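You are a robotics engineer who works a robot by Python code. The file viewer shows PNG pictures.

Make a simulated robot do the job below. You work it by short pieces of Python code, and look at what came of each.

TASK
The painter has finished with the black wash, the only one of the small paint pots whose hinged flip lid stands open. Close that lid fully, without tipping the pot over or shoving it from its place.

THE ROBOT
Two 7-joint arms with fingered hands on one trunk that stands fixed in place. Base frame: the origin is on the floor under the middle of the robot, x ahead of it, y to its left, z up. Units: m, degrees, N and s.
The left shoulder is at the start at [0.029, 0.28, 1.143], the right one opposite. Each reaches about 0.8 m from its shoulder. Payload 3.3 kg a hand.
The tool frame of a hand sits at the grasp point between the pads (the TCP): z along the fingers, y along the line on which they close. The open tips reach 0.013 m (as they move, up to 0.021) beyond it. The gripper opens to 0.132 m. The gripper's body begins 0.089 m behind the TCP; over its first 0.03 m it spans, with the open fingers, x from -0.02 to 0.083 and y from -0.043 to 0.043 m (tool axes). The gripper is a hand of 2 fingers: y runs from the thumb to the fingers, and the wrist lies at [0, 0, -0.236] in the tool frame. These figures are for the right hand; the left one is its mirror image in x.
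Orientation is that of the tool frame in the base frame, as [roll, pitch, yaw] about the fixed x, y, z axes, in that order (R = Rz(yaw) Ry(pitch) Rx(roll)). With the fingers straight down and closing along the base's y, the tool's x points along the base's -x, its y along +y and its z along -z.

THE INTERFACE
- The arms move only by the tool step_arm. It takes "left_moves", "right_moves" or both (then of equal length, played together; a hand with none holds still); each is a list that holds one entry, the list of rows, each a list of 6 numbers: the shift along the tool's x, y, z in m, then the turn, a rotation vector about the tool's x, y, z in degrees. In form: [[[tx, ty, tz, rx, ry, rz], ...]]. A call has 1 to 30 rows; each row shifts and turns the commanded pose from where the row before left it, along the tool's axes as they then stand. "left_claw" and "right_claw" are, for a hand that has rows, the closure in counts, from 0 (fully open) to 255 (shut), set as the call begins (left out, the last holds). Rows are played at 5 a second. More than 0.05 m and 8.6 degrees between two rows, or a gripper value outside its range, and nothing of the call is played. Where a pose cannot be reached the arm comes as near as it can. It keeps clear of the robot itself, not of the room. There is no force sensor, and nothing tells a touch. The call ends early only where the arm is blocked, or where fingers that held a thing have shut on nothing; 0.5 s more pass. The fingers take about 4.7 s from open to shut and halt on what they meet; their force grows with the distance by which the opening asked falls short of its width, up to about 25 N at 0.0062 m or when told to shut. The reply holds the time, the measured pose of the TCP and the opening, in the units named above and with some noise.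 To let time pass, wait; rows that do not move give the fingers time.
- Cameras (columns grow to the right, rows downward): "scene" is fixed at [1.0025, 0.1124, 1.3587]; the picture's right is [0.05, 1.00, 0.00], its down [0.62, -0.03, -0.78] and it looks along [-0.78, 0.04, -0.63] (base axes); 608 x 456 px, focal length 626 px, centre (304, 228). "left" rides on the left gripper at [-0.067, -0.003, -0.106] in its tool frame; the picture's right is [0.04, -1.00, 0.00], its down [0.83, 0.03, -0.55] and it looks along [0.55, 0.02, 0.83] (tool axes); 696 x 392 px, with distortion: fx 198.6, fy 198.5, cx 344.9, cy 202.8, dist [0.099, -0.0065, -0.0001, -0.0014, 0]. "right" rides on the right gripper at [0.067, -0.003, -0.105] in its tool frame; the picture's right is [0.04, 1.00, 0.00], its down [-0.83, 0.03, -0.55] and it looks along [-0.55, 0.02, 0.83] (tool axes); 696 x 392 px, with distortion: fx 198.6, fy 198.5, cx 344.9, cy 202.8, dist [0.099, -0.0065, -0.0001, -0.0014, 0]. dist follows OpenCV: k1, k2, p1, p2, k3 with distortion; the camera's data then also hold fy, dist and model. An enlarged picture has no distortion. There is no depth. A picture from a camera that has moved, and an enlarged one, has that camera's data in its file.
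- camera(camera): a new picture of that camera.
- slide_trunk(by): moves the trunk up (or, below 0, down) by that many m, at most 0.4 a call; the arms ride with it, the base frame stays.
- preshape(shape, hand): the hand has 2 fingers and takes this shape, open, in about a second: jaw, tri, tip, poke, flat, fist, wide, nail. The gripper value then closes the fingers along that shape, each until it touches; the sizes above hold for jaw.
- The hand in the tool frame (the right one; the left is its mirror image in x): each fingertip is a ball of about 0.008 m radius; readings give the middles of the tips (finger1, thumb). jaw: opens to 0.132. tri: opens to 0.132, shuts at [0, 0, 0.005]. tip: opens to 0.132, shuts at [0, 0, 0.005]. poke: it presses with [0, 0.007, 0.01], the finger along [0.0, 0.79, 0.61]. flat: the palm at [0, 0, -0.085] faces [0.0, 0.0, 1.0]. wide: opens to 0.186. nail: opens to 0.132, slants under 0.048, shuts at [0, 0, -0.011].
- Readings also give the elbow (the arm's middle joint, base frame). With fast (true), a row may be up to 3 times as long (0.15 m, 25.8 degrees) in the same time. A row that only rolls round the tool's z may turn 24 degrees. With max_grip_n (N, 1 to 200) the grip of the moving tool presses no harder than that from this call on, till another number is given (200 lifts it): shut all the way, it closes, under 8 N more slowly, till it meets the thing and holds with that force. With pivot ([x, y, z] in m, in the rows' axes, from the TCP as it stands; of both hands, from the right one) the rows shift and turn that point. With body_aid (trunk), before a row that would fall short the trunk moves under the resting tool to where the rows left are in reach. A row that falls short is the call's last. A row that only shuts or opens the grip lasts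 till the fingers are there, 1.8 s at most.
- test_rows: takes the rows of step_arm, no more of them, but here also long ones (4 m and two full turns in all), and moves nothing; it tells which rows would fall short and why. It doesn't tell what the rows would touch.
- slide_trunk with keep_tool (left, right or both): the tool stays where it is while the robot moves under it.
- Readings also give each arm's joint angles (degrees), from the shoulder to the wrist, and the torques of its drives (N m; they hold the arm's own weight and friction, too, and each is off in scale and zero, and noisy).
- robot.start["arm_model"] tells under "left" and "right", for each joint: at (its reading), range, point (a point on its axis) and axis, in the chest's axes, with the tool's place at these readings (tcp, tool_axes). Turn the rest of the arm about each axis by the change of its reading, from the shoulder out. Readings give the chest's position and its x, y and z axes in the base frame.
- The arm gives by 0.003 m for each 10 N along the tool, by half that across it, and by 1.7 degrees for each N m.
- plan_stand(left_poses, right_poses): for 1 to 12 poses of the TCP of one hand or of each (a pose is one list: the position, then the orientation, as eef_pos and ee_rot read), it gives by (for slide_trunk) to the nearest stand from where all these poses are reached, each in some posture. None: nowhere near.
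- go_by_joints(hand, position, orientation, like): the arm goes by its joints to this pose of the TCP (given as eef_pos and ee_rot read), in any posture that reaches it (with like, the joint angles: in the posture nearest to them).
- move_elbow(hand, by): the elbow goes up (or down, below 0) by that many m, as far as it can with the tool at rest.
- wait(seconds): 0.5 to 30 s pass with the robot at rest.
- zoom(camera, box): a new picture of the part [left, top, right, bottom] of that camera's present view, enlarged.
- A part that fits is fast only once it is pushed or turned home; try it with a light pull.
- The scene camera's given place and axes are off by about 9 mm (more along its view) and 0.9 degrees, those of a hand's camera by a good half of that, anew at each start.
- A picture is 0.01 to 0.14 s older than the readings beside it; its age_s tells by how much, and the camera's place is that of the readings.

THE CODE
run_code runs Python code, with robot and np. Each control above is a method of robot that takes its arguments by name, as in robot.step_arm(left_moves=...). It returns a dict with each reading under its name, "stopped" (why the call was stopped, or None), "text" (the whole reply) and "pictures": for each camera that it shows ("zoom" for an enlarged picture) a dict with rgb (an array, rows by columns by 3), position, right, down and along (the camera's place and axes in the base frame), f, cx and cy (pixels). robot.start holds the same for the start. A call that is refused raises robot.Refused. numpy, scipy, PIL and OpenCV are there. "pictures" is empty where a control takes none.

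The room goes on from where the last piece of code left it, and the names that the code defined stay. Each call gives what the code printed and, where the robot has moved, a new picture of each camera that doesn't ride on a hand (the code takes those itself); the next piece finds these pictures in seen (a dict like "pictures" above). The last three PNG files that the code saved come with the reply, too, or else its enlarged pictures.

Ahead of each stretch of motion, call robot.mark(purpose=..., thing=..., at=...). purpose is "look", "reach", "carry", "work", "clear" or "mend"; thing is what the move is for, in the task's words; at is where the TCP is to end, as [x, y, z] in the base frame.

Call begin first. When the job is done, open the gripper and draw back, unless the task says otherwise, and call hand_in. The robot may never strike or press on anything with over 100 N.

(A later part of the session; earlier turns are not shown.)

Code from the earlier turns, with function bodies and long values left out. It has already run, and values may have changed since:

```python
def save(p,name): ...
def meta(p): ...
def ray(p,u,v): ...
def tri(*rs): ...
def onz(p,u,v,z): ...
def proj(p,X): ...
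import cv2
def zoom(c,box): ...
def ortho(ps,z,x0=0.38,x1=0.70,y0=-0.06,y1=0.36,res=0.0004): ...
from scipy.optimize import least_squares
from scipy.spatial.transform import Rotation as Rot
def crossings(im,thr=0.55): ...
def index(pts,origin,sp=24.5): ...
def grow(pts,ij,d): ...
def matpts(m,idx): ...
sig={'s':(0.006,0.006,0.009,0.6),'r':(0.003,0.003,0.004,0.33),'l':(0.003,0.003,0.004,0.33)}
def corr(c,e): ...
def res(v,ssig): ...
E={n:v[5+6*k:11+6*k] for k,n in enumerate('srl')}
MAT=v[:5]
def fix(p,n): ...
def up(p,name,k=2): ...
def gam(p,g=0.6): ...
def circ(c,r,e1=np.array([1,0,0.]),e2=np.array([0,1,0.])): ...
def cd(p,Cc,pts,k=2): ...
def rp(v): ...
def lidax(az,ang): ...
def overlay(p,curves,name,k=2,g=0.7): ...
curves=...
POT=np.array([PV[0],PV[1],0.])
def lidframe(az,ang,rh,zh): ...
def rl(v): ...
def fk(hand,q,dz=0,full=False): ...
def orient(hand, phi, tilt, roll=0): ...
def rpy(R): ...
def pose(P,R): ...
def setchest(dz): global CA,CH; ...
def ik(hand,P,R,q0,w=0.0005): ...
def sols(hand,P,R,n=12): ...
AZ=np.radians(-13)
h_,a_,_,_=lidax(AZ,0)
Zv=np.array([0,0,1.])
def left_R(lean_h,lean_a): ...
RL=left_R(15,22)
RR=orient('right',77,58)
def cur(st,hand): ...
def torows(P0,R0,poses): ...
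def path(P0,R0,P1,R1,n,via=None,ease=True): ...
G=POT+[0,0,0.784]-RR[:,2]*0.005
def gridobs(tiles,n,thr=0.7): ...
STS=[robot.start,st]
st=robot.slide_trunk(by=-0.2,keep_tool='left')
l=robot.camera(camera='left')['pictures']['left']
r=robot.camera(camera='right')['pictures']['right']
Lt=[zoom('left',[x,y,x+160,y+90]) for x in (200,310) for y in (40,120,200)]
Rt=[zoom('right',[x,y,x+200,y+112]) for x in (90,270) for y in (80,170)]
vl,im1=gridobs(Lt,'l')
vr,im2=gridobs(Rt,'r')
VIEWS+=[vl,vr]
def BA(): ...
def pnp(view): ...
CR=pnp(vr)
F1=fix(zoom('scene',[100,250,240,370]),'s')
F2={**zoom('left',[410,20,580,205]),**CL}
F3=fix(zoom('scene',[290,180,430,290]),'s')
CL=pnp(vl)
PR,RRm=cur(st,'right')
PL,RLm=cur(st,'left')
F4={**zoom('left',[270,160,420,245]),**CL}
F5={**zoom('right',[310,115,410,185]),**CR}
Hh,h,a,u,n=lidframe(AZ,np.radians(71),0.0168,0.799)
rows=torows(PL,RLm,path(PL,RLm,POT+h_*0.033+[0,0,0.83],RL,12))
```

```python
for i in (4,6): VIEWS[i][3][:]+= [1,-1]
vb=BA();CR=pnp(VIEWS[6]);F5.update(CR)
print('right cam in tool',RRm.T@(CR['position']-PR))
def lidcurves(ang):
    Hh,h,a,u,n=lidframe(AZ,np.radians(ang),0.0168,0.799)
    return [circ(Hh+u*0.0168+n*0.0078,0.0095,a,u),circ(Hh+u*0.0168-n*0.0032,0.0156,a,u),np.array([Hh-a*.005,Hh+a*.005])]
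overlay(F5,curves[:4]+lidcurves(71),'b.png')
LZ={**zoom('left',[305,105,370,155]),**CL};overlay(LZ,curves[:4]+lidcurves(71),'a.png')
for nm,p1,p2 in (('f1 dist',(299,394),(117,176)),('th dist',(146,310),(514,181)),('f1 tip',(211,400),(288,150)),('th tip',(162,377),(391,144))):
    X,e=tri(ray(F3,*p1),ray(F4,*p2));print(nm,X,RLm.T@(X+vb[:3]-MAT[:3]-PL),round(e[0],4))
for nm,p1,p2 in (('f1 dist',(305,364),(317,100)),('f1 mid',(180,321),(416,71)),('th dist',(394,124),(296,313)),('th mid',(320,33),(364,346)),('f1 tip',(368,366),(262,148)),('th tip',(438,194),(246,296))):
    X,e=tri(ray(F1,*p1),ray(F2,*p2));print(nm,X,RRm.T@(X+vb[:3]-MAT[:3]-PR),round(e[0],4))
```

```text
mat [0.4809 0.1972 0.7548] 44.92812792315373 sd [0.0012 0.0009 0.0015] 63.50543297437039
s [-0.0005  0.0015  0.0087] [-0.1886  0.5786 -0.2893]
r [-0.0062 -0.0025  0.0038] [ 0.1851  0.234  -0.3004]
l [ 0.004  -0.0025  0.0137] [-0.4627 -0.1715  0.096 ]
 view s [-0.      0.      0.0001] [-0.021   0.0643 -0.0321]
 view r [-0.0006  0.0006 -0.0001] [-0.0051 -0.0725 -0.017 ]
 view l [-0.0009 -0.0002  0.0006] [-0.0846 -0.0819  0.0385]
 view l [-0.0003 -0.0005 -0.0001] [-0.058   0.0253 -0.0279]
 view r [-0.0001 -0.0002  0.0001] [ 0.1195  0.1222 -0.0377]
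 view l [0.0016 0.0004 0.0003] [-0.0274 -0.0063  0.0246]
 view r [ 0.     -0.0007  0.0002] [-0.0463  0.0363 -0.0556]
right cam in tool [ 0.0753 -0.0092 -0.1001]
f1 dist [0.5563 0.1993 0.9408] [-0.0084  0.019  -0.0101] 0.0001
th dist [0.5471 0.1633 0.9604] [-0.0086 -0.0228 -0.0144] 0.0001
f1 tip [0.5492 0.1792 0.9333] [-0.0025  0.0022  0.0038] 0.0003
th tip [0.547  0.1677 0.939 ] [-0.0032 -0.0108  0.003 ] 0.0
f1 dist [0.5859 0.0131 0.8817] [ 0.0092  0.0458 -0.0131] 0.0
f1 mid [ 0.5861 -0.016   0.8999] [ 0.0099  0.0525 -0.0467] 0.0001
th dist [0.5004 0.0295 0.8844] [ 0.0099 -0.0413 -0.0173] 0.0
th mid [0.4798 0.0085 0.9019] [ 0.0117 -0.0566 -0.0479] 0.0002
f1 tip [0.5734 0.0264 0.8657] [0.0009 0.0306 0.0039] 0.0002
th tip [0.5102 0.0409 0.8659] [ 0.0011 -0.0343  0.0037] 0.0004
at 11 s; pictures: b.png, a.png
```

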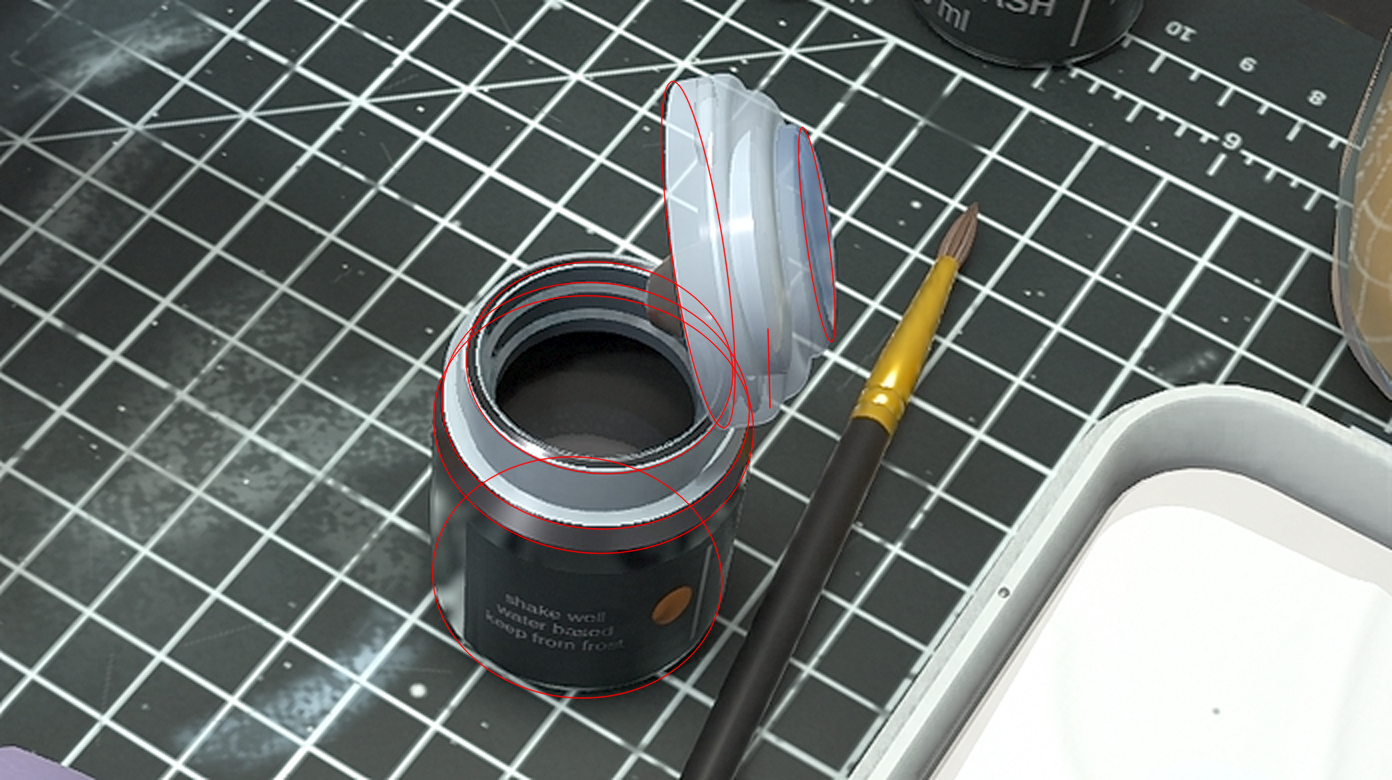

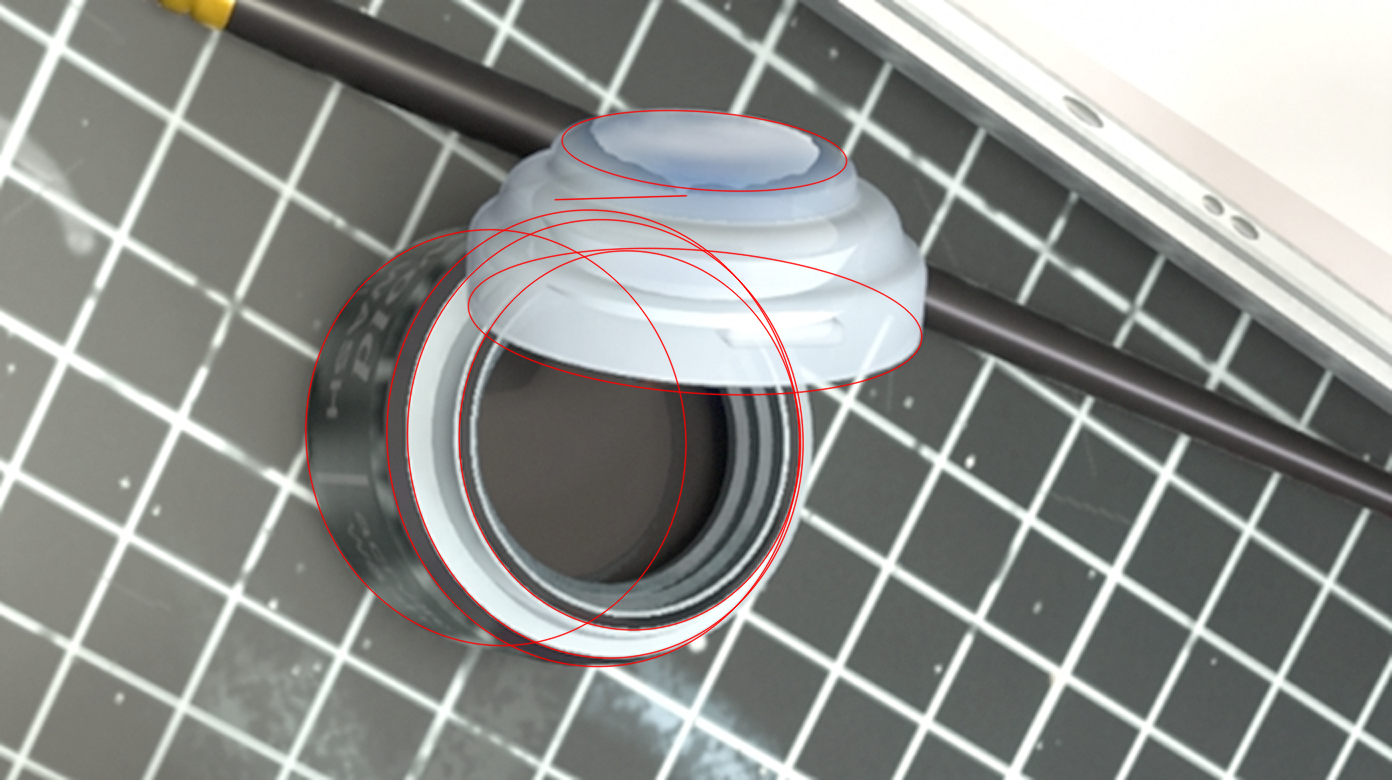

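```python
D=np.array([-0.002,-0.0042,-0.009])
robot.mark(purpose='reach',thing='flip lid of the black wash',at=[float(v) for v in POT+h_*0.033+[0,0,0.83]+D])
st=robot.preshape(shape='poke',hand='left');print(st['text']);STS.append(st)
F3=fix(zoom('scene',[290,180,430,290]),'s');F4={**zoom('left',[270,140,450,245]),**CL};save(F3,'a.png');save(F4,'b.png')
```

```text
clock: 12.3
left_eef_pos: [0.5424, 0.1751, 0.9294]
left_ee_rot: [-157.3, 12.9, 172.3]
left_opening: 0.0
left_shape: poke
left_fingertips: [[-0.0001, 0.0143, -0.0305], [-0.0004, -0.003, 0.002]]
left_joint angles: [144.9, 14.2, -127.7, 56.3, -63.6, 61.6, -136.9]
left_joint torques: [13.99, 0.82, 2.41, -5.14, 0.38, 0.03, -0.02]
left_elbow: [0.2717, 0.3308, 1.1371]
right_eef_pos: [0.5399, 0.0263, 0.8591]
right_ee_rot: [-180.0, -58.3, 77.1]
right_opening: 0.0506
right_shape: jaw
right_fingertips: [[0.0001, 0.0333, 0.005], [-0.0004, -0.0334, 0.0032]]
right_joint angles: [88.2, 10.8, -37.2, 69.9, -79.5, -4.1, 151.3]
right_joint torques: [15.62, -0.98, 2.94, 3.12, 1.24, 0.31, -0.05]
right_elbow: [0.342, -0.3187, 0.9056]
trunk travel left (down, up): [-0.225, 0.536]
chest position: [0.039, 0.0007, 0.9424]
chest axes: [[0.9853, 0.0, -0.1709], [0.0, 1.0, -0.0003], [0.1709, 0.0003, 0.9853]]
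at 12 s; pictures: scene, a.png, b.png
```

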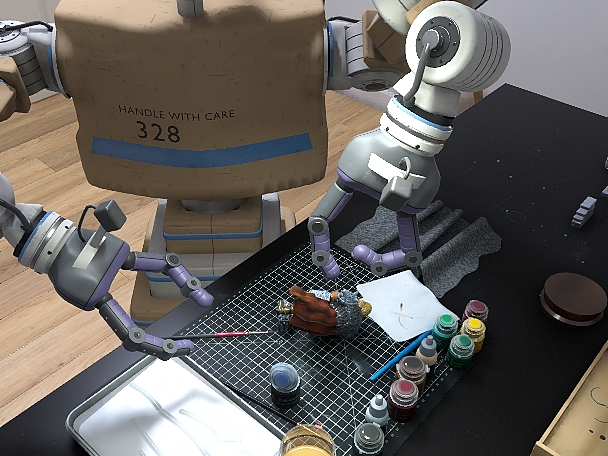

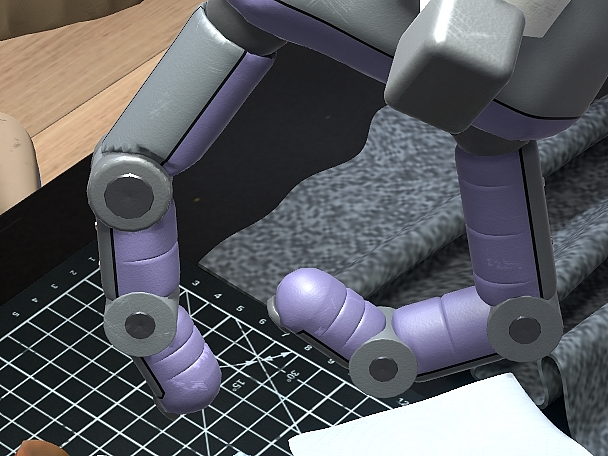

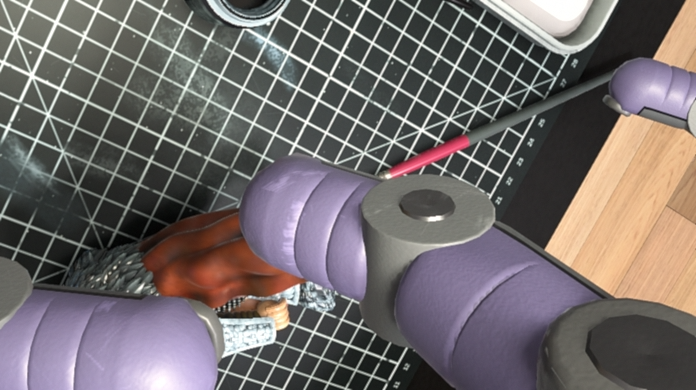

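```python
TL,e=tri(ray(F3,192,385),ray(F4,295,209));print(TL,e)
def meanpose(sts,hand):
    ps=[cur(s,hand) for s in sts];return np.mean([p for p,_ in ps],0),Rot.from_matrix([r for _,r in ps]).mean().as_matrix()
PL,RLm=meanpose(STS[-2:],'left');PR,RRm=meanpose(STS[-2:],'right')
tipL=np.array(st['left_fingertips'][1]);tipR=np.mean(st['right_fingertips'],0)
DL=PL+RLm@tipL-TL;DR=PR+RRm@tipR-np.array([0.5418,0.0337,0.8658]);print(DL,DR)
def ball(ang,s=0.0195,off=0.):
    Hh,h,a,u,n=lidframe(AZ,np.radians(ang),0.0168,0.799);return Hh+u*s+n*(0.0078+0.008+off)
RR=orient('right',77,56)
G=POT+[0,0,0.785]+DR-RR@tipR
Lpre=ball(71,off=0.007)+DL-RL@tipL
pr=path(PR,RRm,G,RR,16,via=G-a_*0.03+[0,0,0.035]);pl=path(PL,RLm,Lpre,RL,16,via=Lpre+h_*0.008+[0,0,0.07])
rr_=torows(PR,RRm,pr);ll_=torows(PL,RLm,pl)
t=robot.test_rows(left_moves=[ll_],right_moves=[rr_]);print(t['text'],G,Lpre)
if t['text'].startswith('every row'):
    robot.mark(purpose='reach',thing='black wash pot',at=[float(v) for v in G])
    st=robot.step_arm(left_moves=[ll_],right_moves=[rr_],right_claw=168);print(st['text']);STS.append(st)
    l=robot.camera(camera='left')['pictures']['left']; save(l,'l.png')
    r=robot.camera(camera='right')['pictures']['right']; save(r,'r.png')
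    F1=fix(zoom('scene',[225,325,345,425]),'s');save(F1,'a.png')
```

```text
[0.546  0.1741 0.9363] [0.0012516304663064517, 0.0012516304663065284]
[-0.0029 -0.0028 -0.0076] [-0.0008 -0.0046 -0.0089]
every row is in reach
left fingertips at the last pose, as now bent (base frame): [[0.593, 0.144, 0.838], [0.594, 0.116, 0.816]]
right fingertips at the last pose, as now bent (base frame): [[0.598, 0.115, 0.774], [0.532, 0.129, 0.775]] [0.5644 0.1186 0.7785] [0.5941 0.12   0.8179]
clock: 15.8
left_eef_pos: [0.5959, 0.1207, 0.8159]
left_ee_rot: [-157.3, 12.9, 172.3]
left_opening: 0.0
left_shape: poke
left_fingertips: [[-0.0009, 0.011, -0.0328], [-0.0003, 0.0, 0.0058]]
left_joint angles: [127.9, 7.0, -125.2, 48.4, -52.8, 51.6, -131.3]
left_joint torques: [16.39, 2.44, 2.66, -4.26, 0.36, -0.07, 0.0]
left_elbow: [0.3165, 0.2932, 1.0657]
right_eef_pos: [0.5638, 0.1192, 0.7766]
right_ee_rot: [-179.7, -55.9, 76.9]
right_opening: 0.0455
right_shape: jaw
right_fingertips: [[-0.0004, 0.0303, 0.0047], [-0.0009, -0.0308, 0.0036]]
right_joint angles: [88.7, -3.8, -51.7, 46.4, -63.0, -2.3, 139.2]
right_joint torques: [15.34, -1.29, 3.01, 3.88, 1.09, 0.36, -0.05]
right_elbow: [0.3404, -0.2413, 0.9048]
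left joints allow a turn about the tool's z of: [70.0, -330.0]
right joints allow a turn about the tool's z of: [60.0, -360.0]
trunk travel left (down, up): [-0.225, 0.536]
chest position: [0.0394, 0.001, 0.9425]
chest axes: [[0.9852, -0.0001, -0.1712], [0.0, 1.0, -0.0006], [0.1712, 0.0006, 0.9852]]
at 16 s; pictures: scene, l.png, r.png, a.png
```

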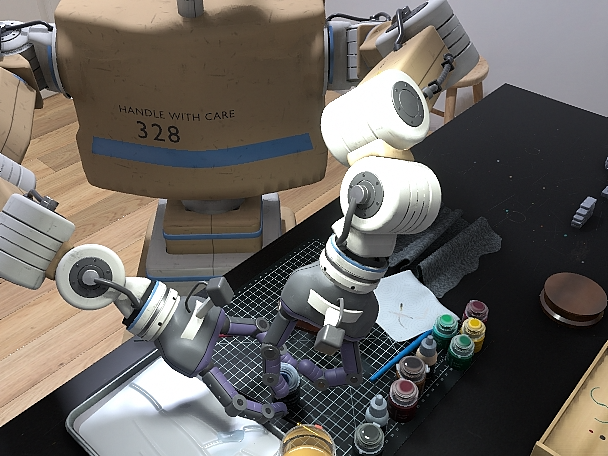

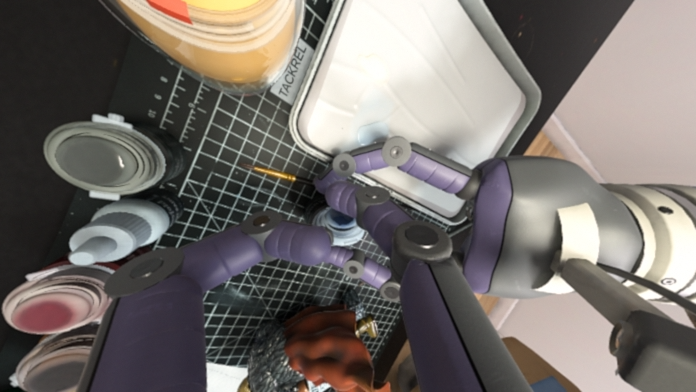

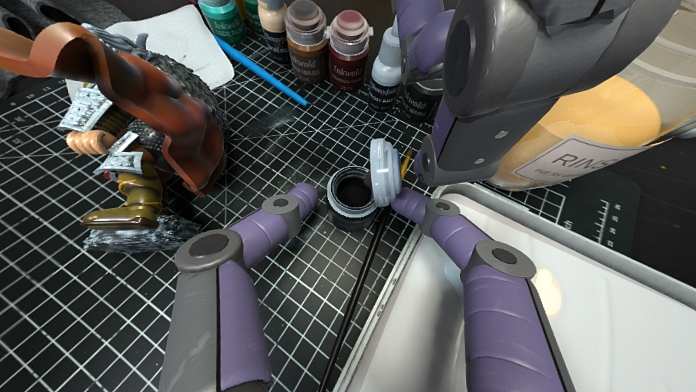

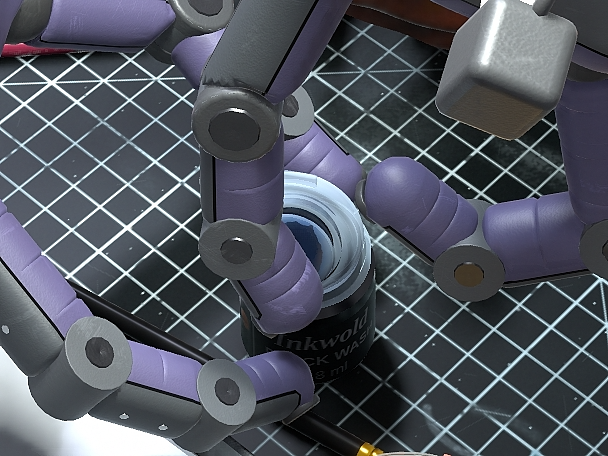

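```python
E2={n:vb[4+6*k:10+6*k] for k,n in enumerate('srl')};DB=vb[:3]-MAT[:3]
def campose(name,boxes):
    n=name[0];tiles=[zoom(name,b) for b in boxes];o,Rc=corr(tiles[0],E2[n]);c=dict(position=o-DB,right=Rc[:,0],down=Rc[:,1],along=Rc[:,2])
    im=ortho([{**t,**c} for t in tiles],MAT[2]);pts=crossings(im,0.7)
    P=np.c_[0.38+pts[:,1]*0.0004,-0.06+pts[:,0]*0.0004,np.full(len(pts),MAT[2])]
    a=MAT[3];ij=np.c_[(P-MAT[:3])@[np.cos(a),np.sin(a),0],(P-MAT[:3])@[np.sin(a),-np.cos(a),0]]/0.01
    off=np.angle(np.exp(2j*np.pi*ij).mean(0))/2/np.pi;idx=np.round(ij-off)
    H,m=cv2.findHomography(pts,idx,cv2.RANSAC,0.04);m=m.ravel()>0;Q=(P-c['position'])@Rc;print(name,m.sum(),off)
    return pnp((n,c,(Q[:,:2]/Q[:,2:])[m],idx[m]))
RB=[[150,70,430,228],[150,200,430,358]];LB=[[130,70,410,228],[200,200,480,358]]
CR=campose('right',RB);CL=campose('left',LB)
F5={**zoom('right',[265,125,465,237]),**CR};F4={**zoom('left',[260,160,460,280]),**CL}
def sph(p,c,r=0.008):
    d=c-p['position'];d/=np.linalg.norm(d);e1=np.cross(d,[0,1,0.]);e1/=np.linalg.norm(e1);return circ(c,r,e1,np.cross(d,e1))
def tips(st):
    P,R=cur(st,'right');o=[P+R@np.array(t)-DR for t in st['right_fingertips']];P,R=cur(st,'left');return o+[P+R@np.array(st['left_fingertips'][1])-DL]
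T=tips(st);HA=np.array([h_,a_,Zv])
for t_ in T: print(HA@(t_-POT))
print('want',HA@(ball(71,off=0.007)-POT))
for p,nm in ((F5,'a.png'),(F4,'b.png'),(F1,'c.png')): overlay(p,curves[1:3]+lidcurves(71)[:1]+[sph(p,t_) for t_ in T],nm)
```

```text
right 169 [-0.0348 -0.0633]
left 152 [0.1997 0.0899]
[0.0296 0.0009 0.7825]
[-0.0315 -0.0004  0.7829]
[0.0345 0.0024 0.8183]
want [ 0.032  -0.      0.8249]
at 16 s; pictures: a.png, b.png, c.png
```

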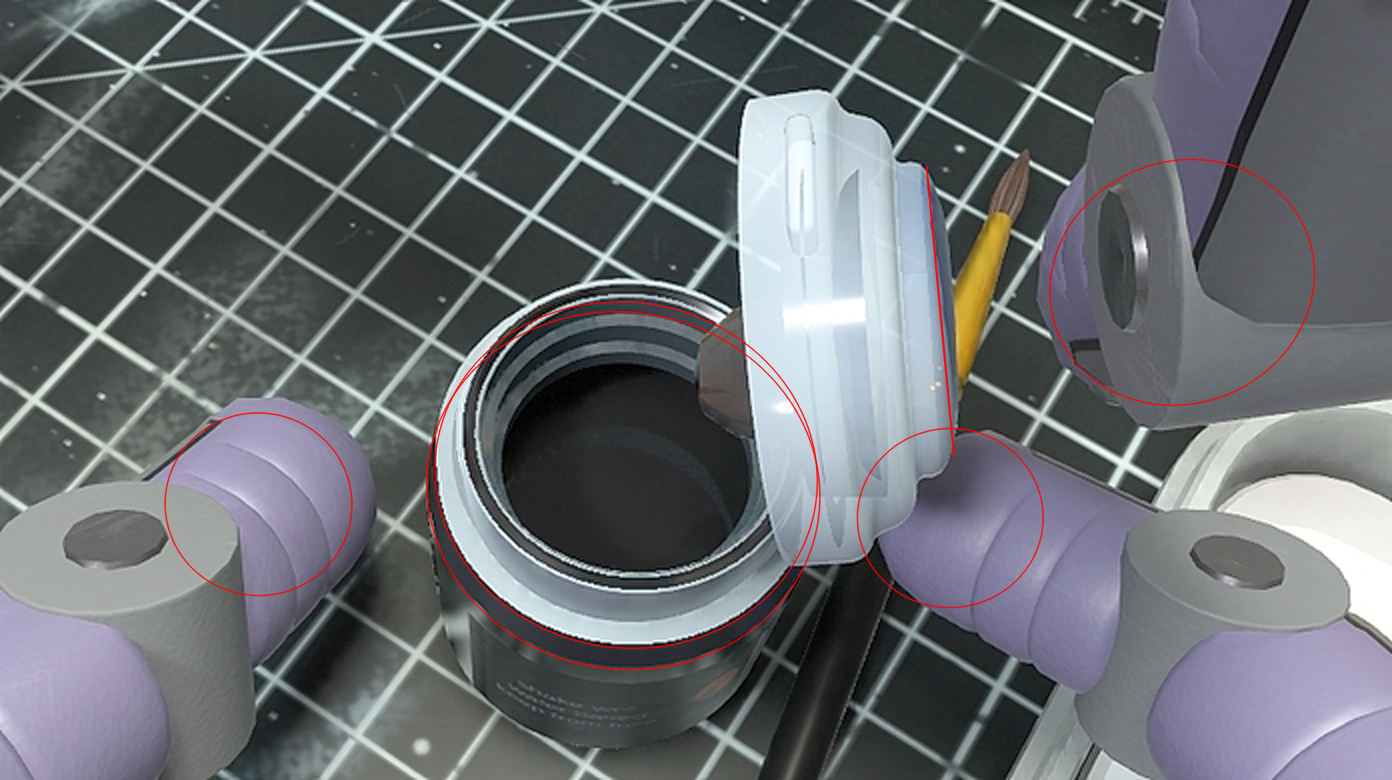

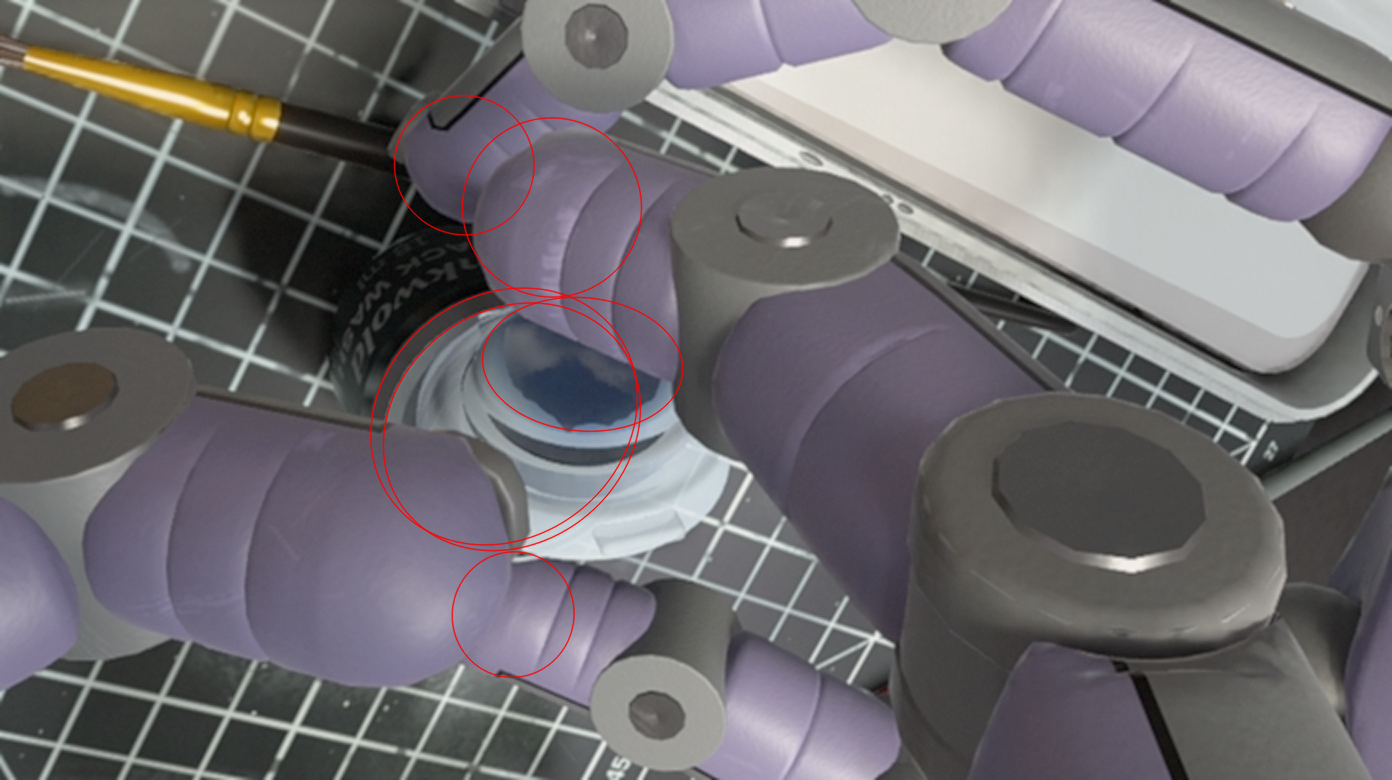

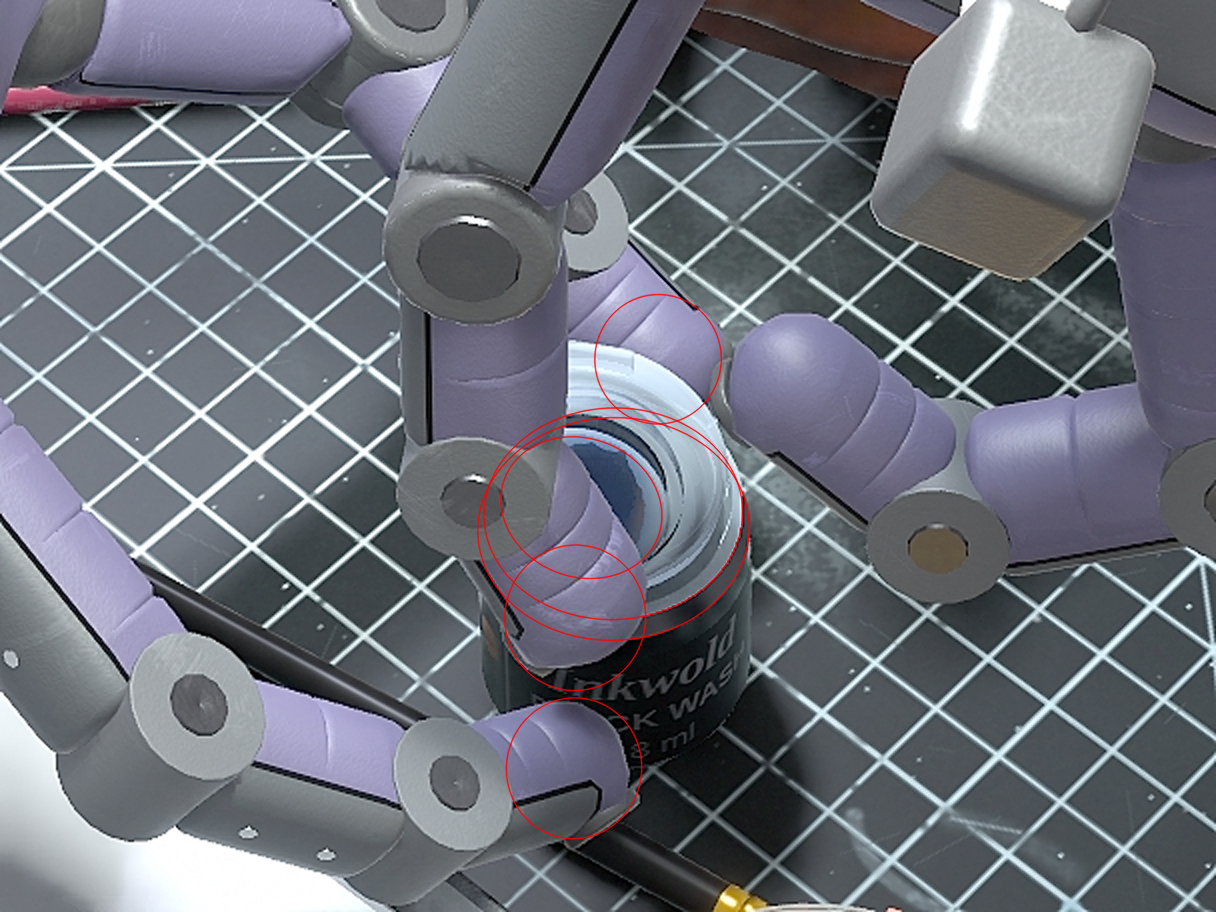

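```python
TL,e=tri(ray(F1,573/2,598/2),ray(F4,560/2,222/2),ray(F5,1172/2,272/2));print(HA@(TL-POT),e)
robot.mark(purpose='work',thing='black wash pot (steady it)',at=[float(v) for v in G])
st=robot.step_arm(right_moves=[[[0]*6]*2],right_claw=204,max_grip_n=10);print(st['text']);STS.append(st)
F5={**zoom('right',[265,125,465,237]),**CR};F1=fix(zoom('scene',[225,325,345,425]),'s')
for p,nm in ((F5,'a.png'),(F1,'c.png')): overlay(p,curves[1:3]+lidcurves(71)[:1]+[sph(p,TL)],nm)
```

```text
[0.0334 0.0022 0.82  ] [0.00021363950547229779, 0.0002191844523247789, 5.49714653935634e-05]
clock: 17.3
left_eef_pos: [0.5958, 0.1205, 0.8162]
left_ee_rot: [-157.3, 12.9, 172.3]
left_opening: 0.0
left_shape: poke
left_fingertips: [[-0.0009, 0.011, -0.0328], [-0.0003, 0.0, 0.0058]]
left_joint angles: [127.9, 6.9, -125.2, 48.4, -52.8, 51.6, -131.3]
left_joint torques: [16.81, 2.13, 2.66, -4.74, 0.39, -0.01, -0.05]
left_elbow: [0.3197, 0.293, 1.0626]
right_eef_pos: [0.5639, 0.1191, 0.7767]
right_ee_rot: [-179.7, -55.9, 76.8]
right_opening: 0.0295
right_shape: jaw
right_fingertips: [[0.0, 0.0218, 0.0045], [0.0004, -0.022, 0.0048]]
right_joint angles: [88.7, -3.8, -51.7, 46.4, -63.0, -2.4, 139.2]
right_joint torques: [15.94, -2.02, 2.9, 4.13, 1.07, 0.44, -0.08]
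right_elbow: [0.3404, -0.2413, 0.9048]
right joints allow a turn about the tool's z of: [60.0, -360.0]
trunk travel left (down, up): [-0.225, 0.536]
chest position: [0.0393, 0.0009, 0.9425]
chest axes: [[0.9852, -0.0001, -0.1712], [0.0, 1.0, -0.0006], [0.1712, 0.0006, 0.9852]]
at 17 s; pictures: scene, a.png, c.png
```

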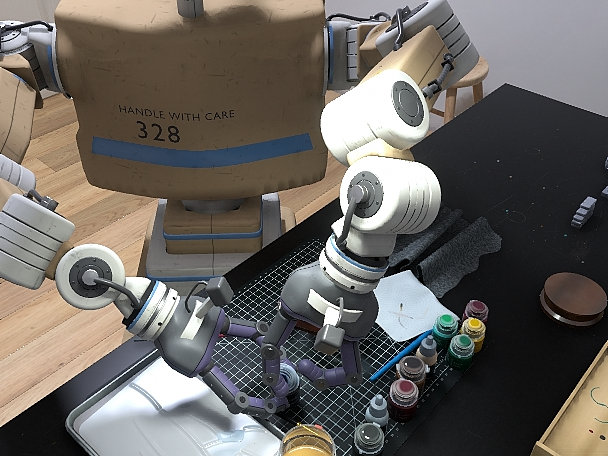

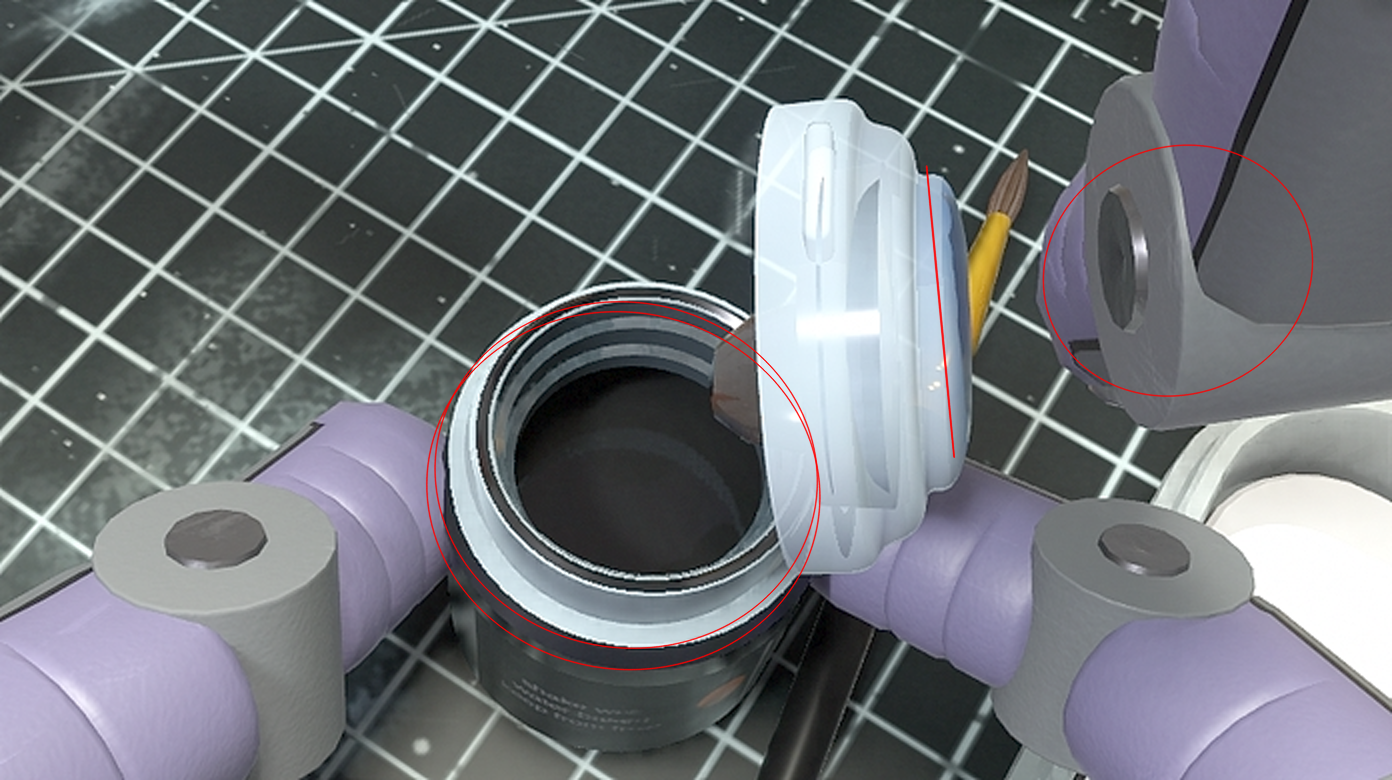

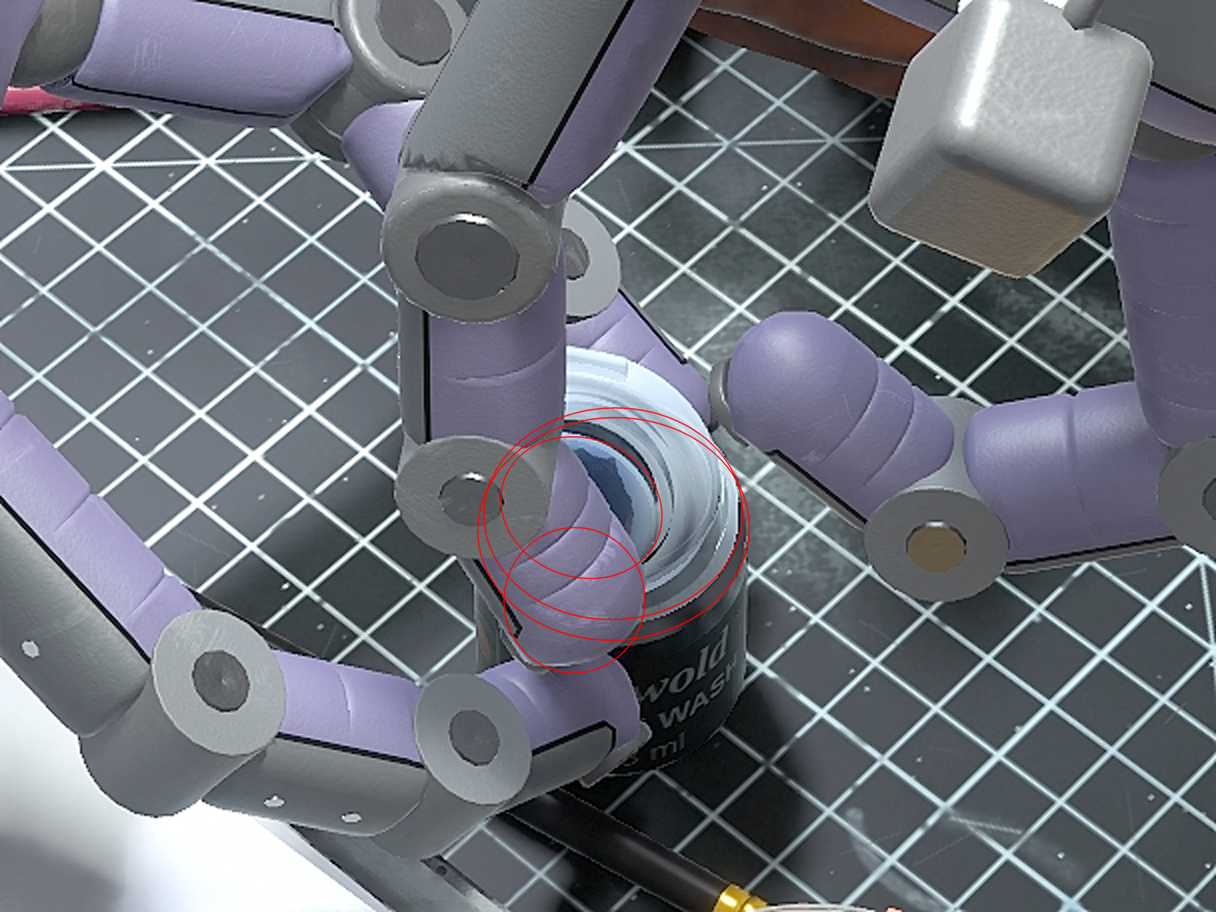

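```python
POT0=POT.copy();POT=POT0+h_*0.001-a_*0.0003
PL,RLm=meanpose(STS[-2:],'left')
pts=[ball(71,off=0.004,s=0.0175),ball(70,s=0.019)]+[ball(an) for an in (61,52,43,34,26,18,11,5,0)]
pts=[p-a_*0.001 for p in pts]
ll_=torows(TL,RLm,[(p,RLm) for p in pts])
robot.mark(purpose='work',thing='flip lid of the black wash',at=[float(v) for v in PL+pts[-1]-TL])
st=robot.step_arm(left_moves=[ll_]);print(st['text']);STS.append(st);CMD=pts[-1];print('cmd',PL+CMD-TL)
def look(ang=0):
    global F5,F1,F4
    F5={**zoom('right',[265,125,465,237]),**CR};F1=fix(zoom('scene',[245,345,325,410]),'s');F4=zoom('left',[260,160,460,280])
    for p,nm in ((F5,'a.png'),(F1,'b.png')): overlay(p,lidcurves(ang)[:2]+[sph(p,CMD)],nm)
    up(gam(F4,0.7),'c.png')
look()
```

```text
clock: 20.0
left_eef_pos: [0.5588, 0.125, 0.8121]
left_ee_rot: [-157.2, 13.0, 172.3]
left_opening: 0.0
left_shape: poke
left_fingertips: [[-0.0009, 0.011, -0.0328], [0.0005, -0.0009, 0.0044]]
left_joint angles: [128.8, 17.4, -113.5, 67.0, -58.5, 38.1, -128.6]
left_joint torques: [13.33, 1.34, 2.89, -3.57, 0.07, -0.03, 0.0]
left_elbow: [0.3099, 0.3414, 1.0715]
right_eef_pos: [0.5637, 0.1192, 0.7766]
right_ee_rot: [-179.7, -55.9, 76.8]
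right_opening: 0.0297
right_shape: jaw
right_fingertips: [[0.001, 0.0223, 0.0041], [0.0004, -0.022, 0.0048]]
right_joint angles: [88.8, -3.8, -51.6, 46.4, -63.0, -2.3, 139.3]
right_joint torques: [16.07, -2.36, 2.71, 3.83, 1.17, 0.52, -0.09]
right_elbow: [0.3412, -0.239, 0.9026]
left joints allow a turn about the tool's z of: [70.0, -320.0]
trunk travel left (down, up): [-0.225, 0.536]
chest position: [0.0404, 0.0001, 0.9414]
chest axes: [[0.9852, -0.0001, -0.1715], [0.0, 1.0, -0.0007], [0.1715, 0.0007, 0.9852]]
cmd [0.5609 0.1251 0.8108]
at 20 s; pictures: scene, a.png, b.png, c.png
```

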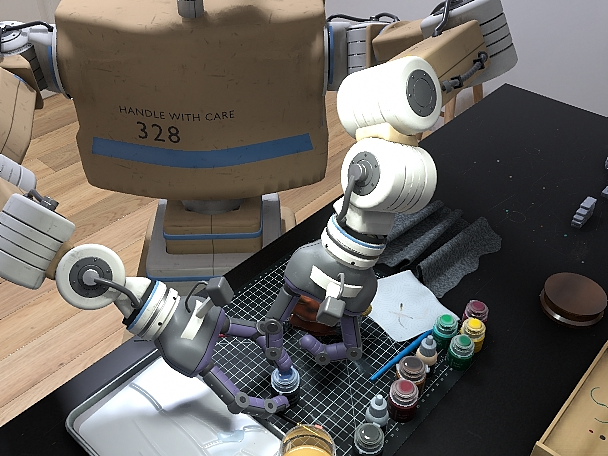

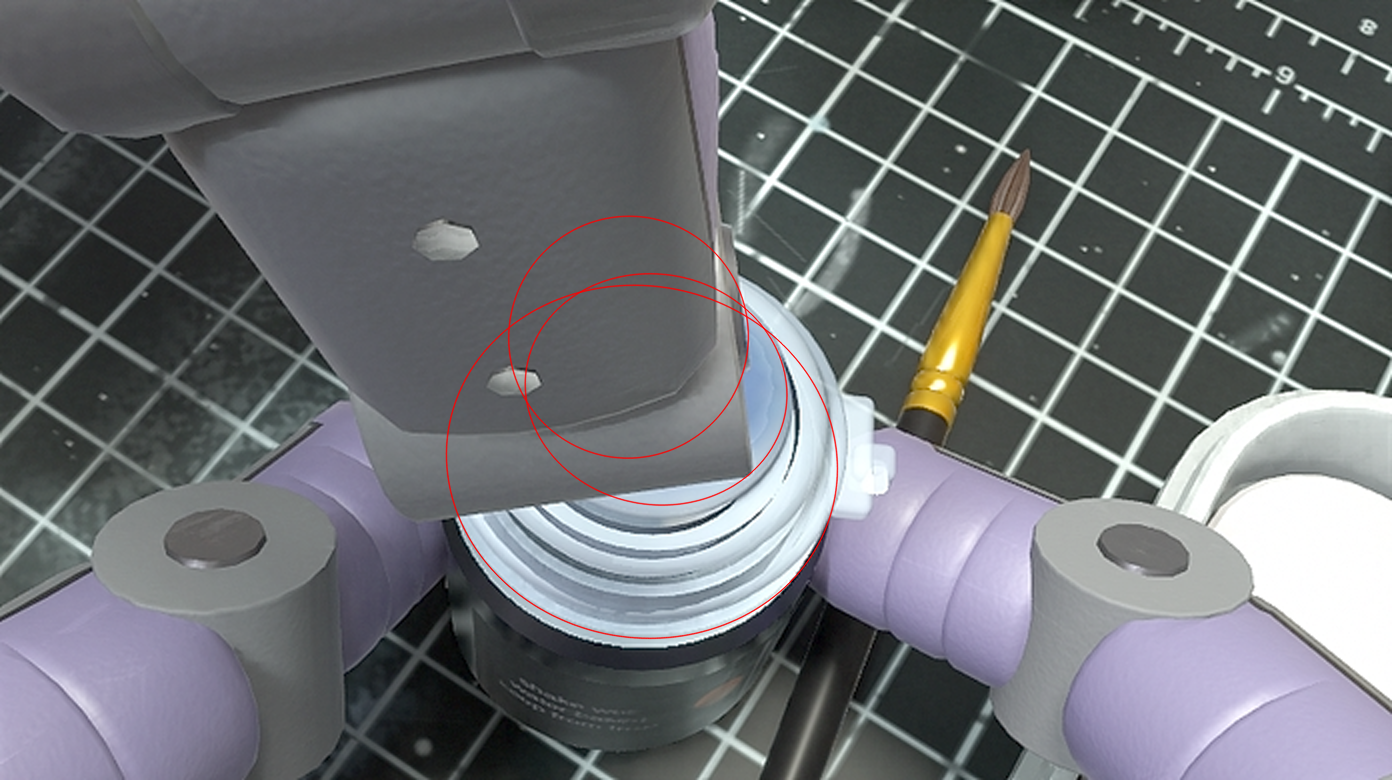

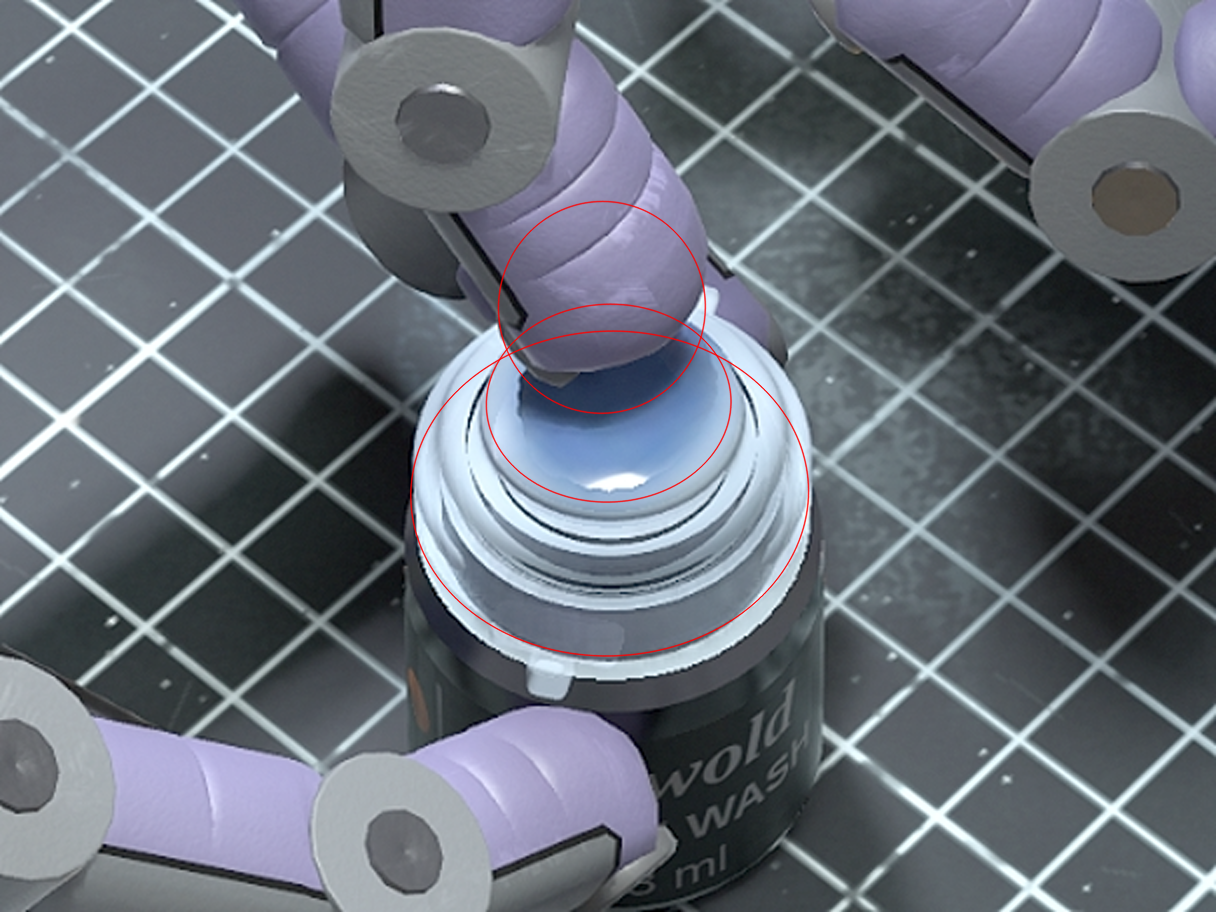

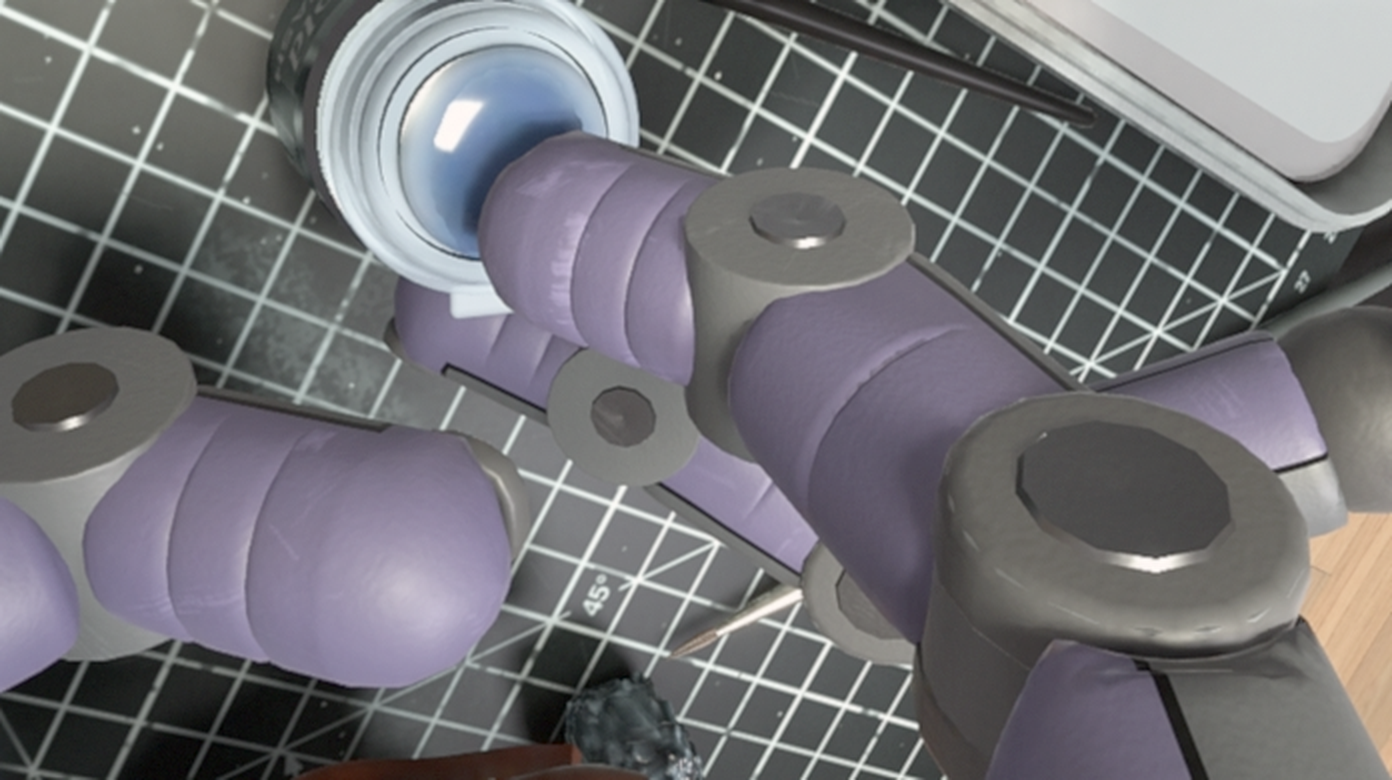

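```python
Fb=F1;F5b=F5
def lmove(deltas):
    global st,CMD
    rows=[[float(v) for v in np.r_[RLm.T@d,0,0,0]] for d in deltas]
    st=robot.step_arm(left_moves=[rows]);STS.append(st);CMD=CMD+np.sum(deltas,0)
    print(st['stopped'],'cmd',PL+CMD-TL,{k:st[k] for k in ('left_eef_pos','left_ee_rot','left_fingertips','left_joint torques','right_opening','right_fingertips')})
d=h_*0.0015-Zv*0.006
robot.mark(purpose='work',thing='flip lid of the black wash',at=[float(v) for v in PL+CMD+d-TL])
lmove([d/3]*3);look()
```

```text
None cmd [0.5624 0.1248 0.8048] {'left_eef_pos': [0.5589, 0.1247, 0.8125], 'left_ee_rot': [-157.1, 13.1, 172.4], 'left_fingertips': [[-0.0009, 0.011, -0.0328], [0.0005, 0.0004, 0.0047]], 'left_joint torques': [7.79, -0.24, -0.95, -2.8, -0.7, -1.02, -0.05], 'right_opening': 0.0295, 'right_fingertips': [[-0.0001, 0.0218, 0.0052], [0.0004, -0.022, 0.0048]]}
at 21 s; pictures: scene, a.png, b.png, c.png
```

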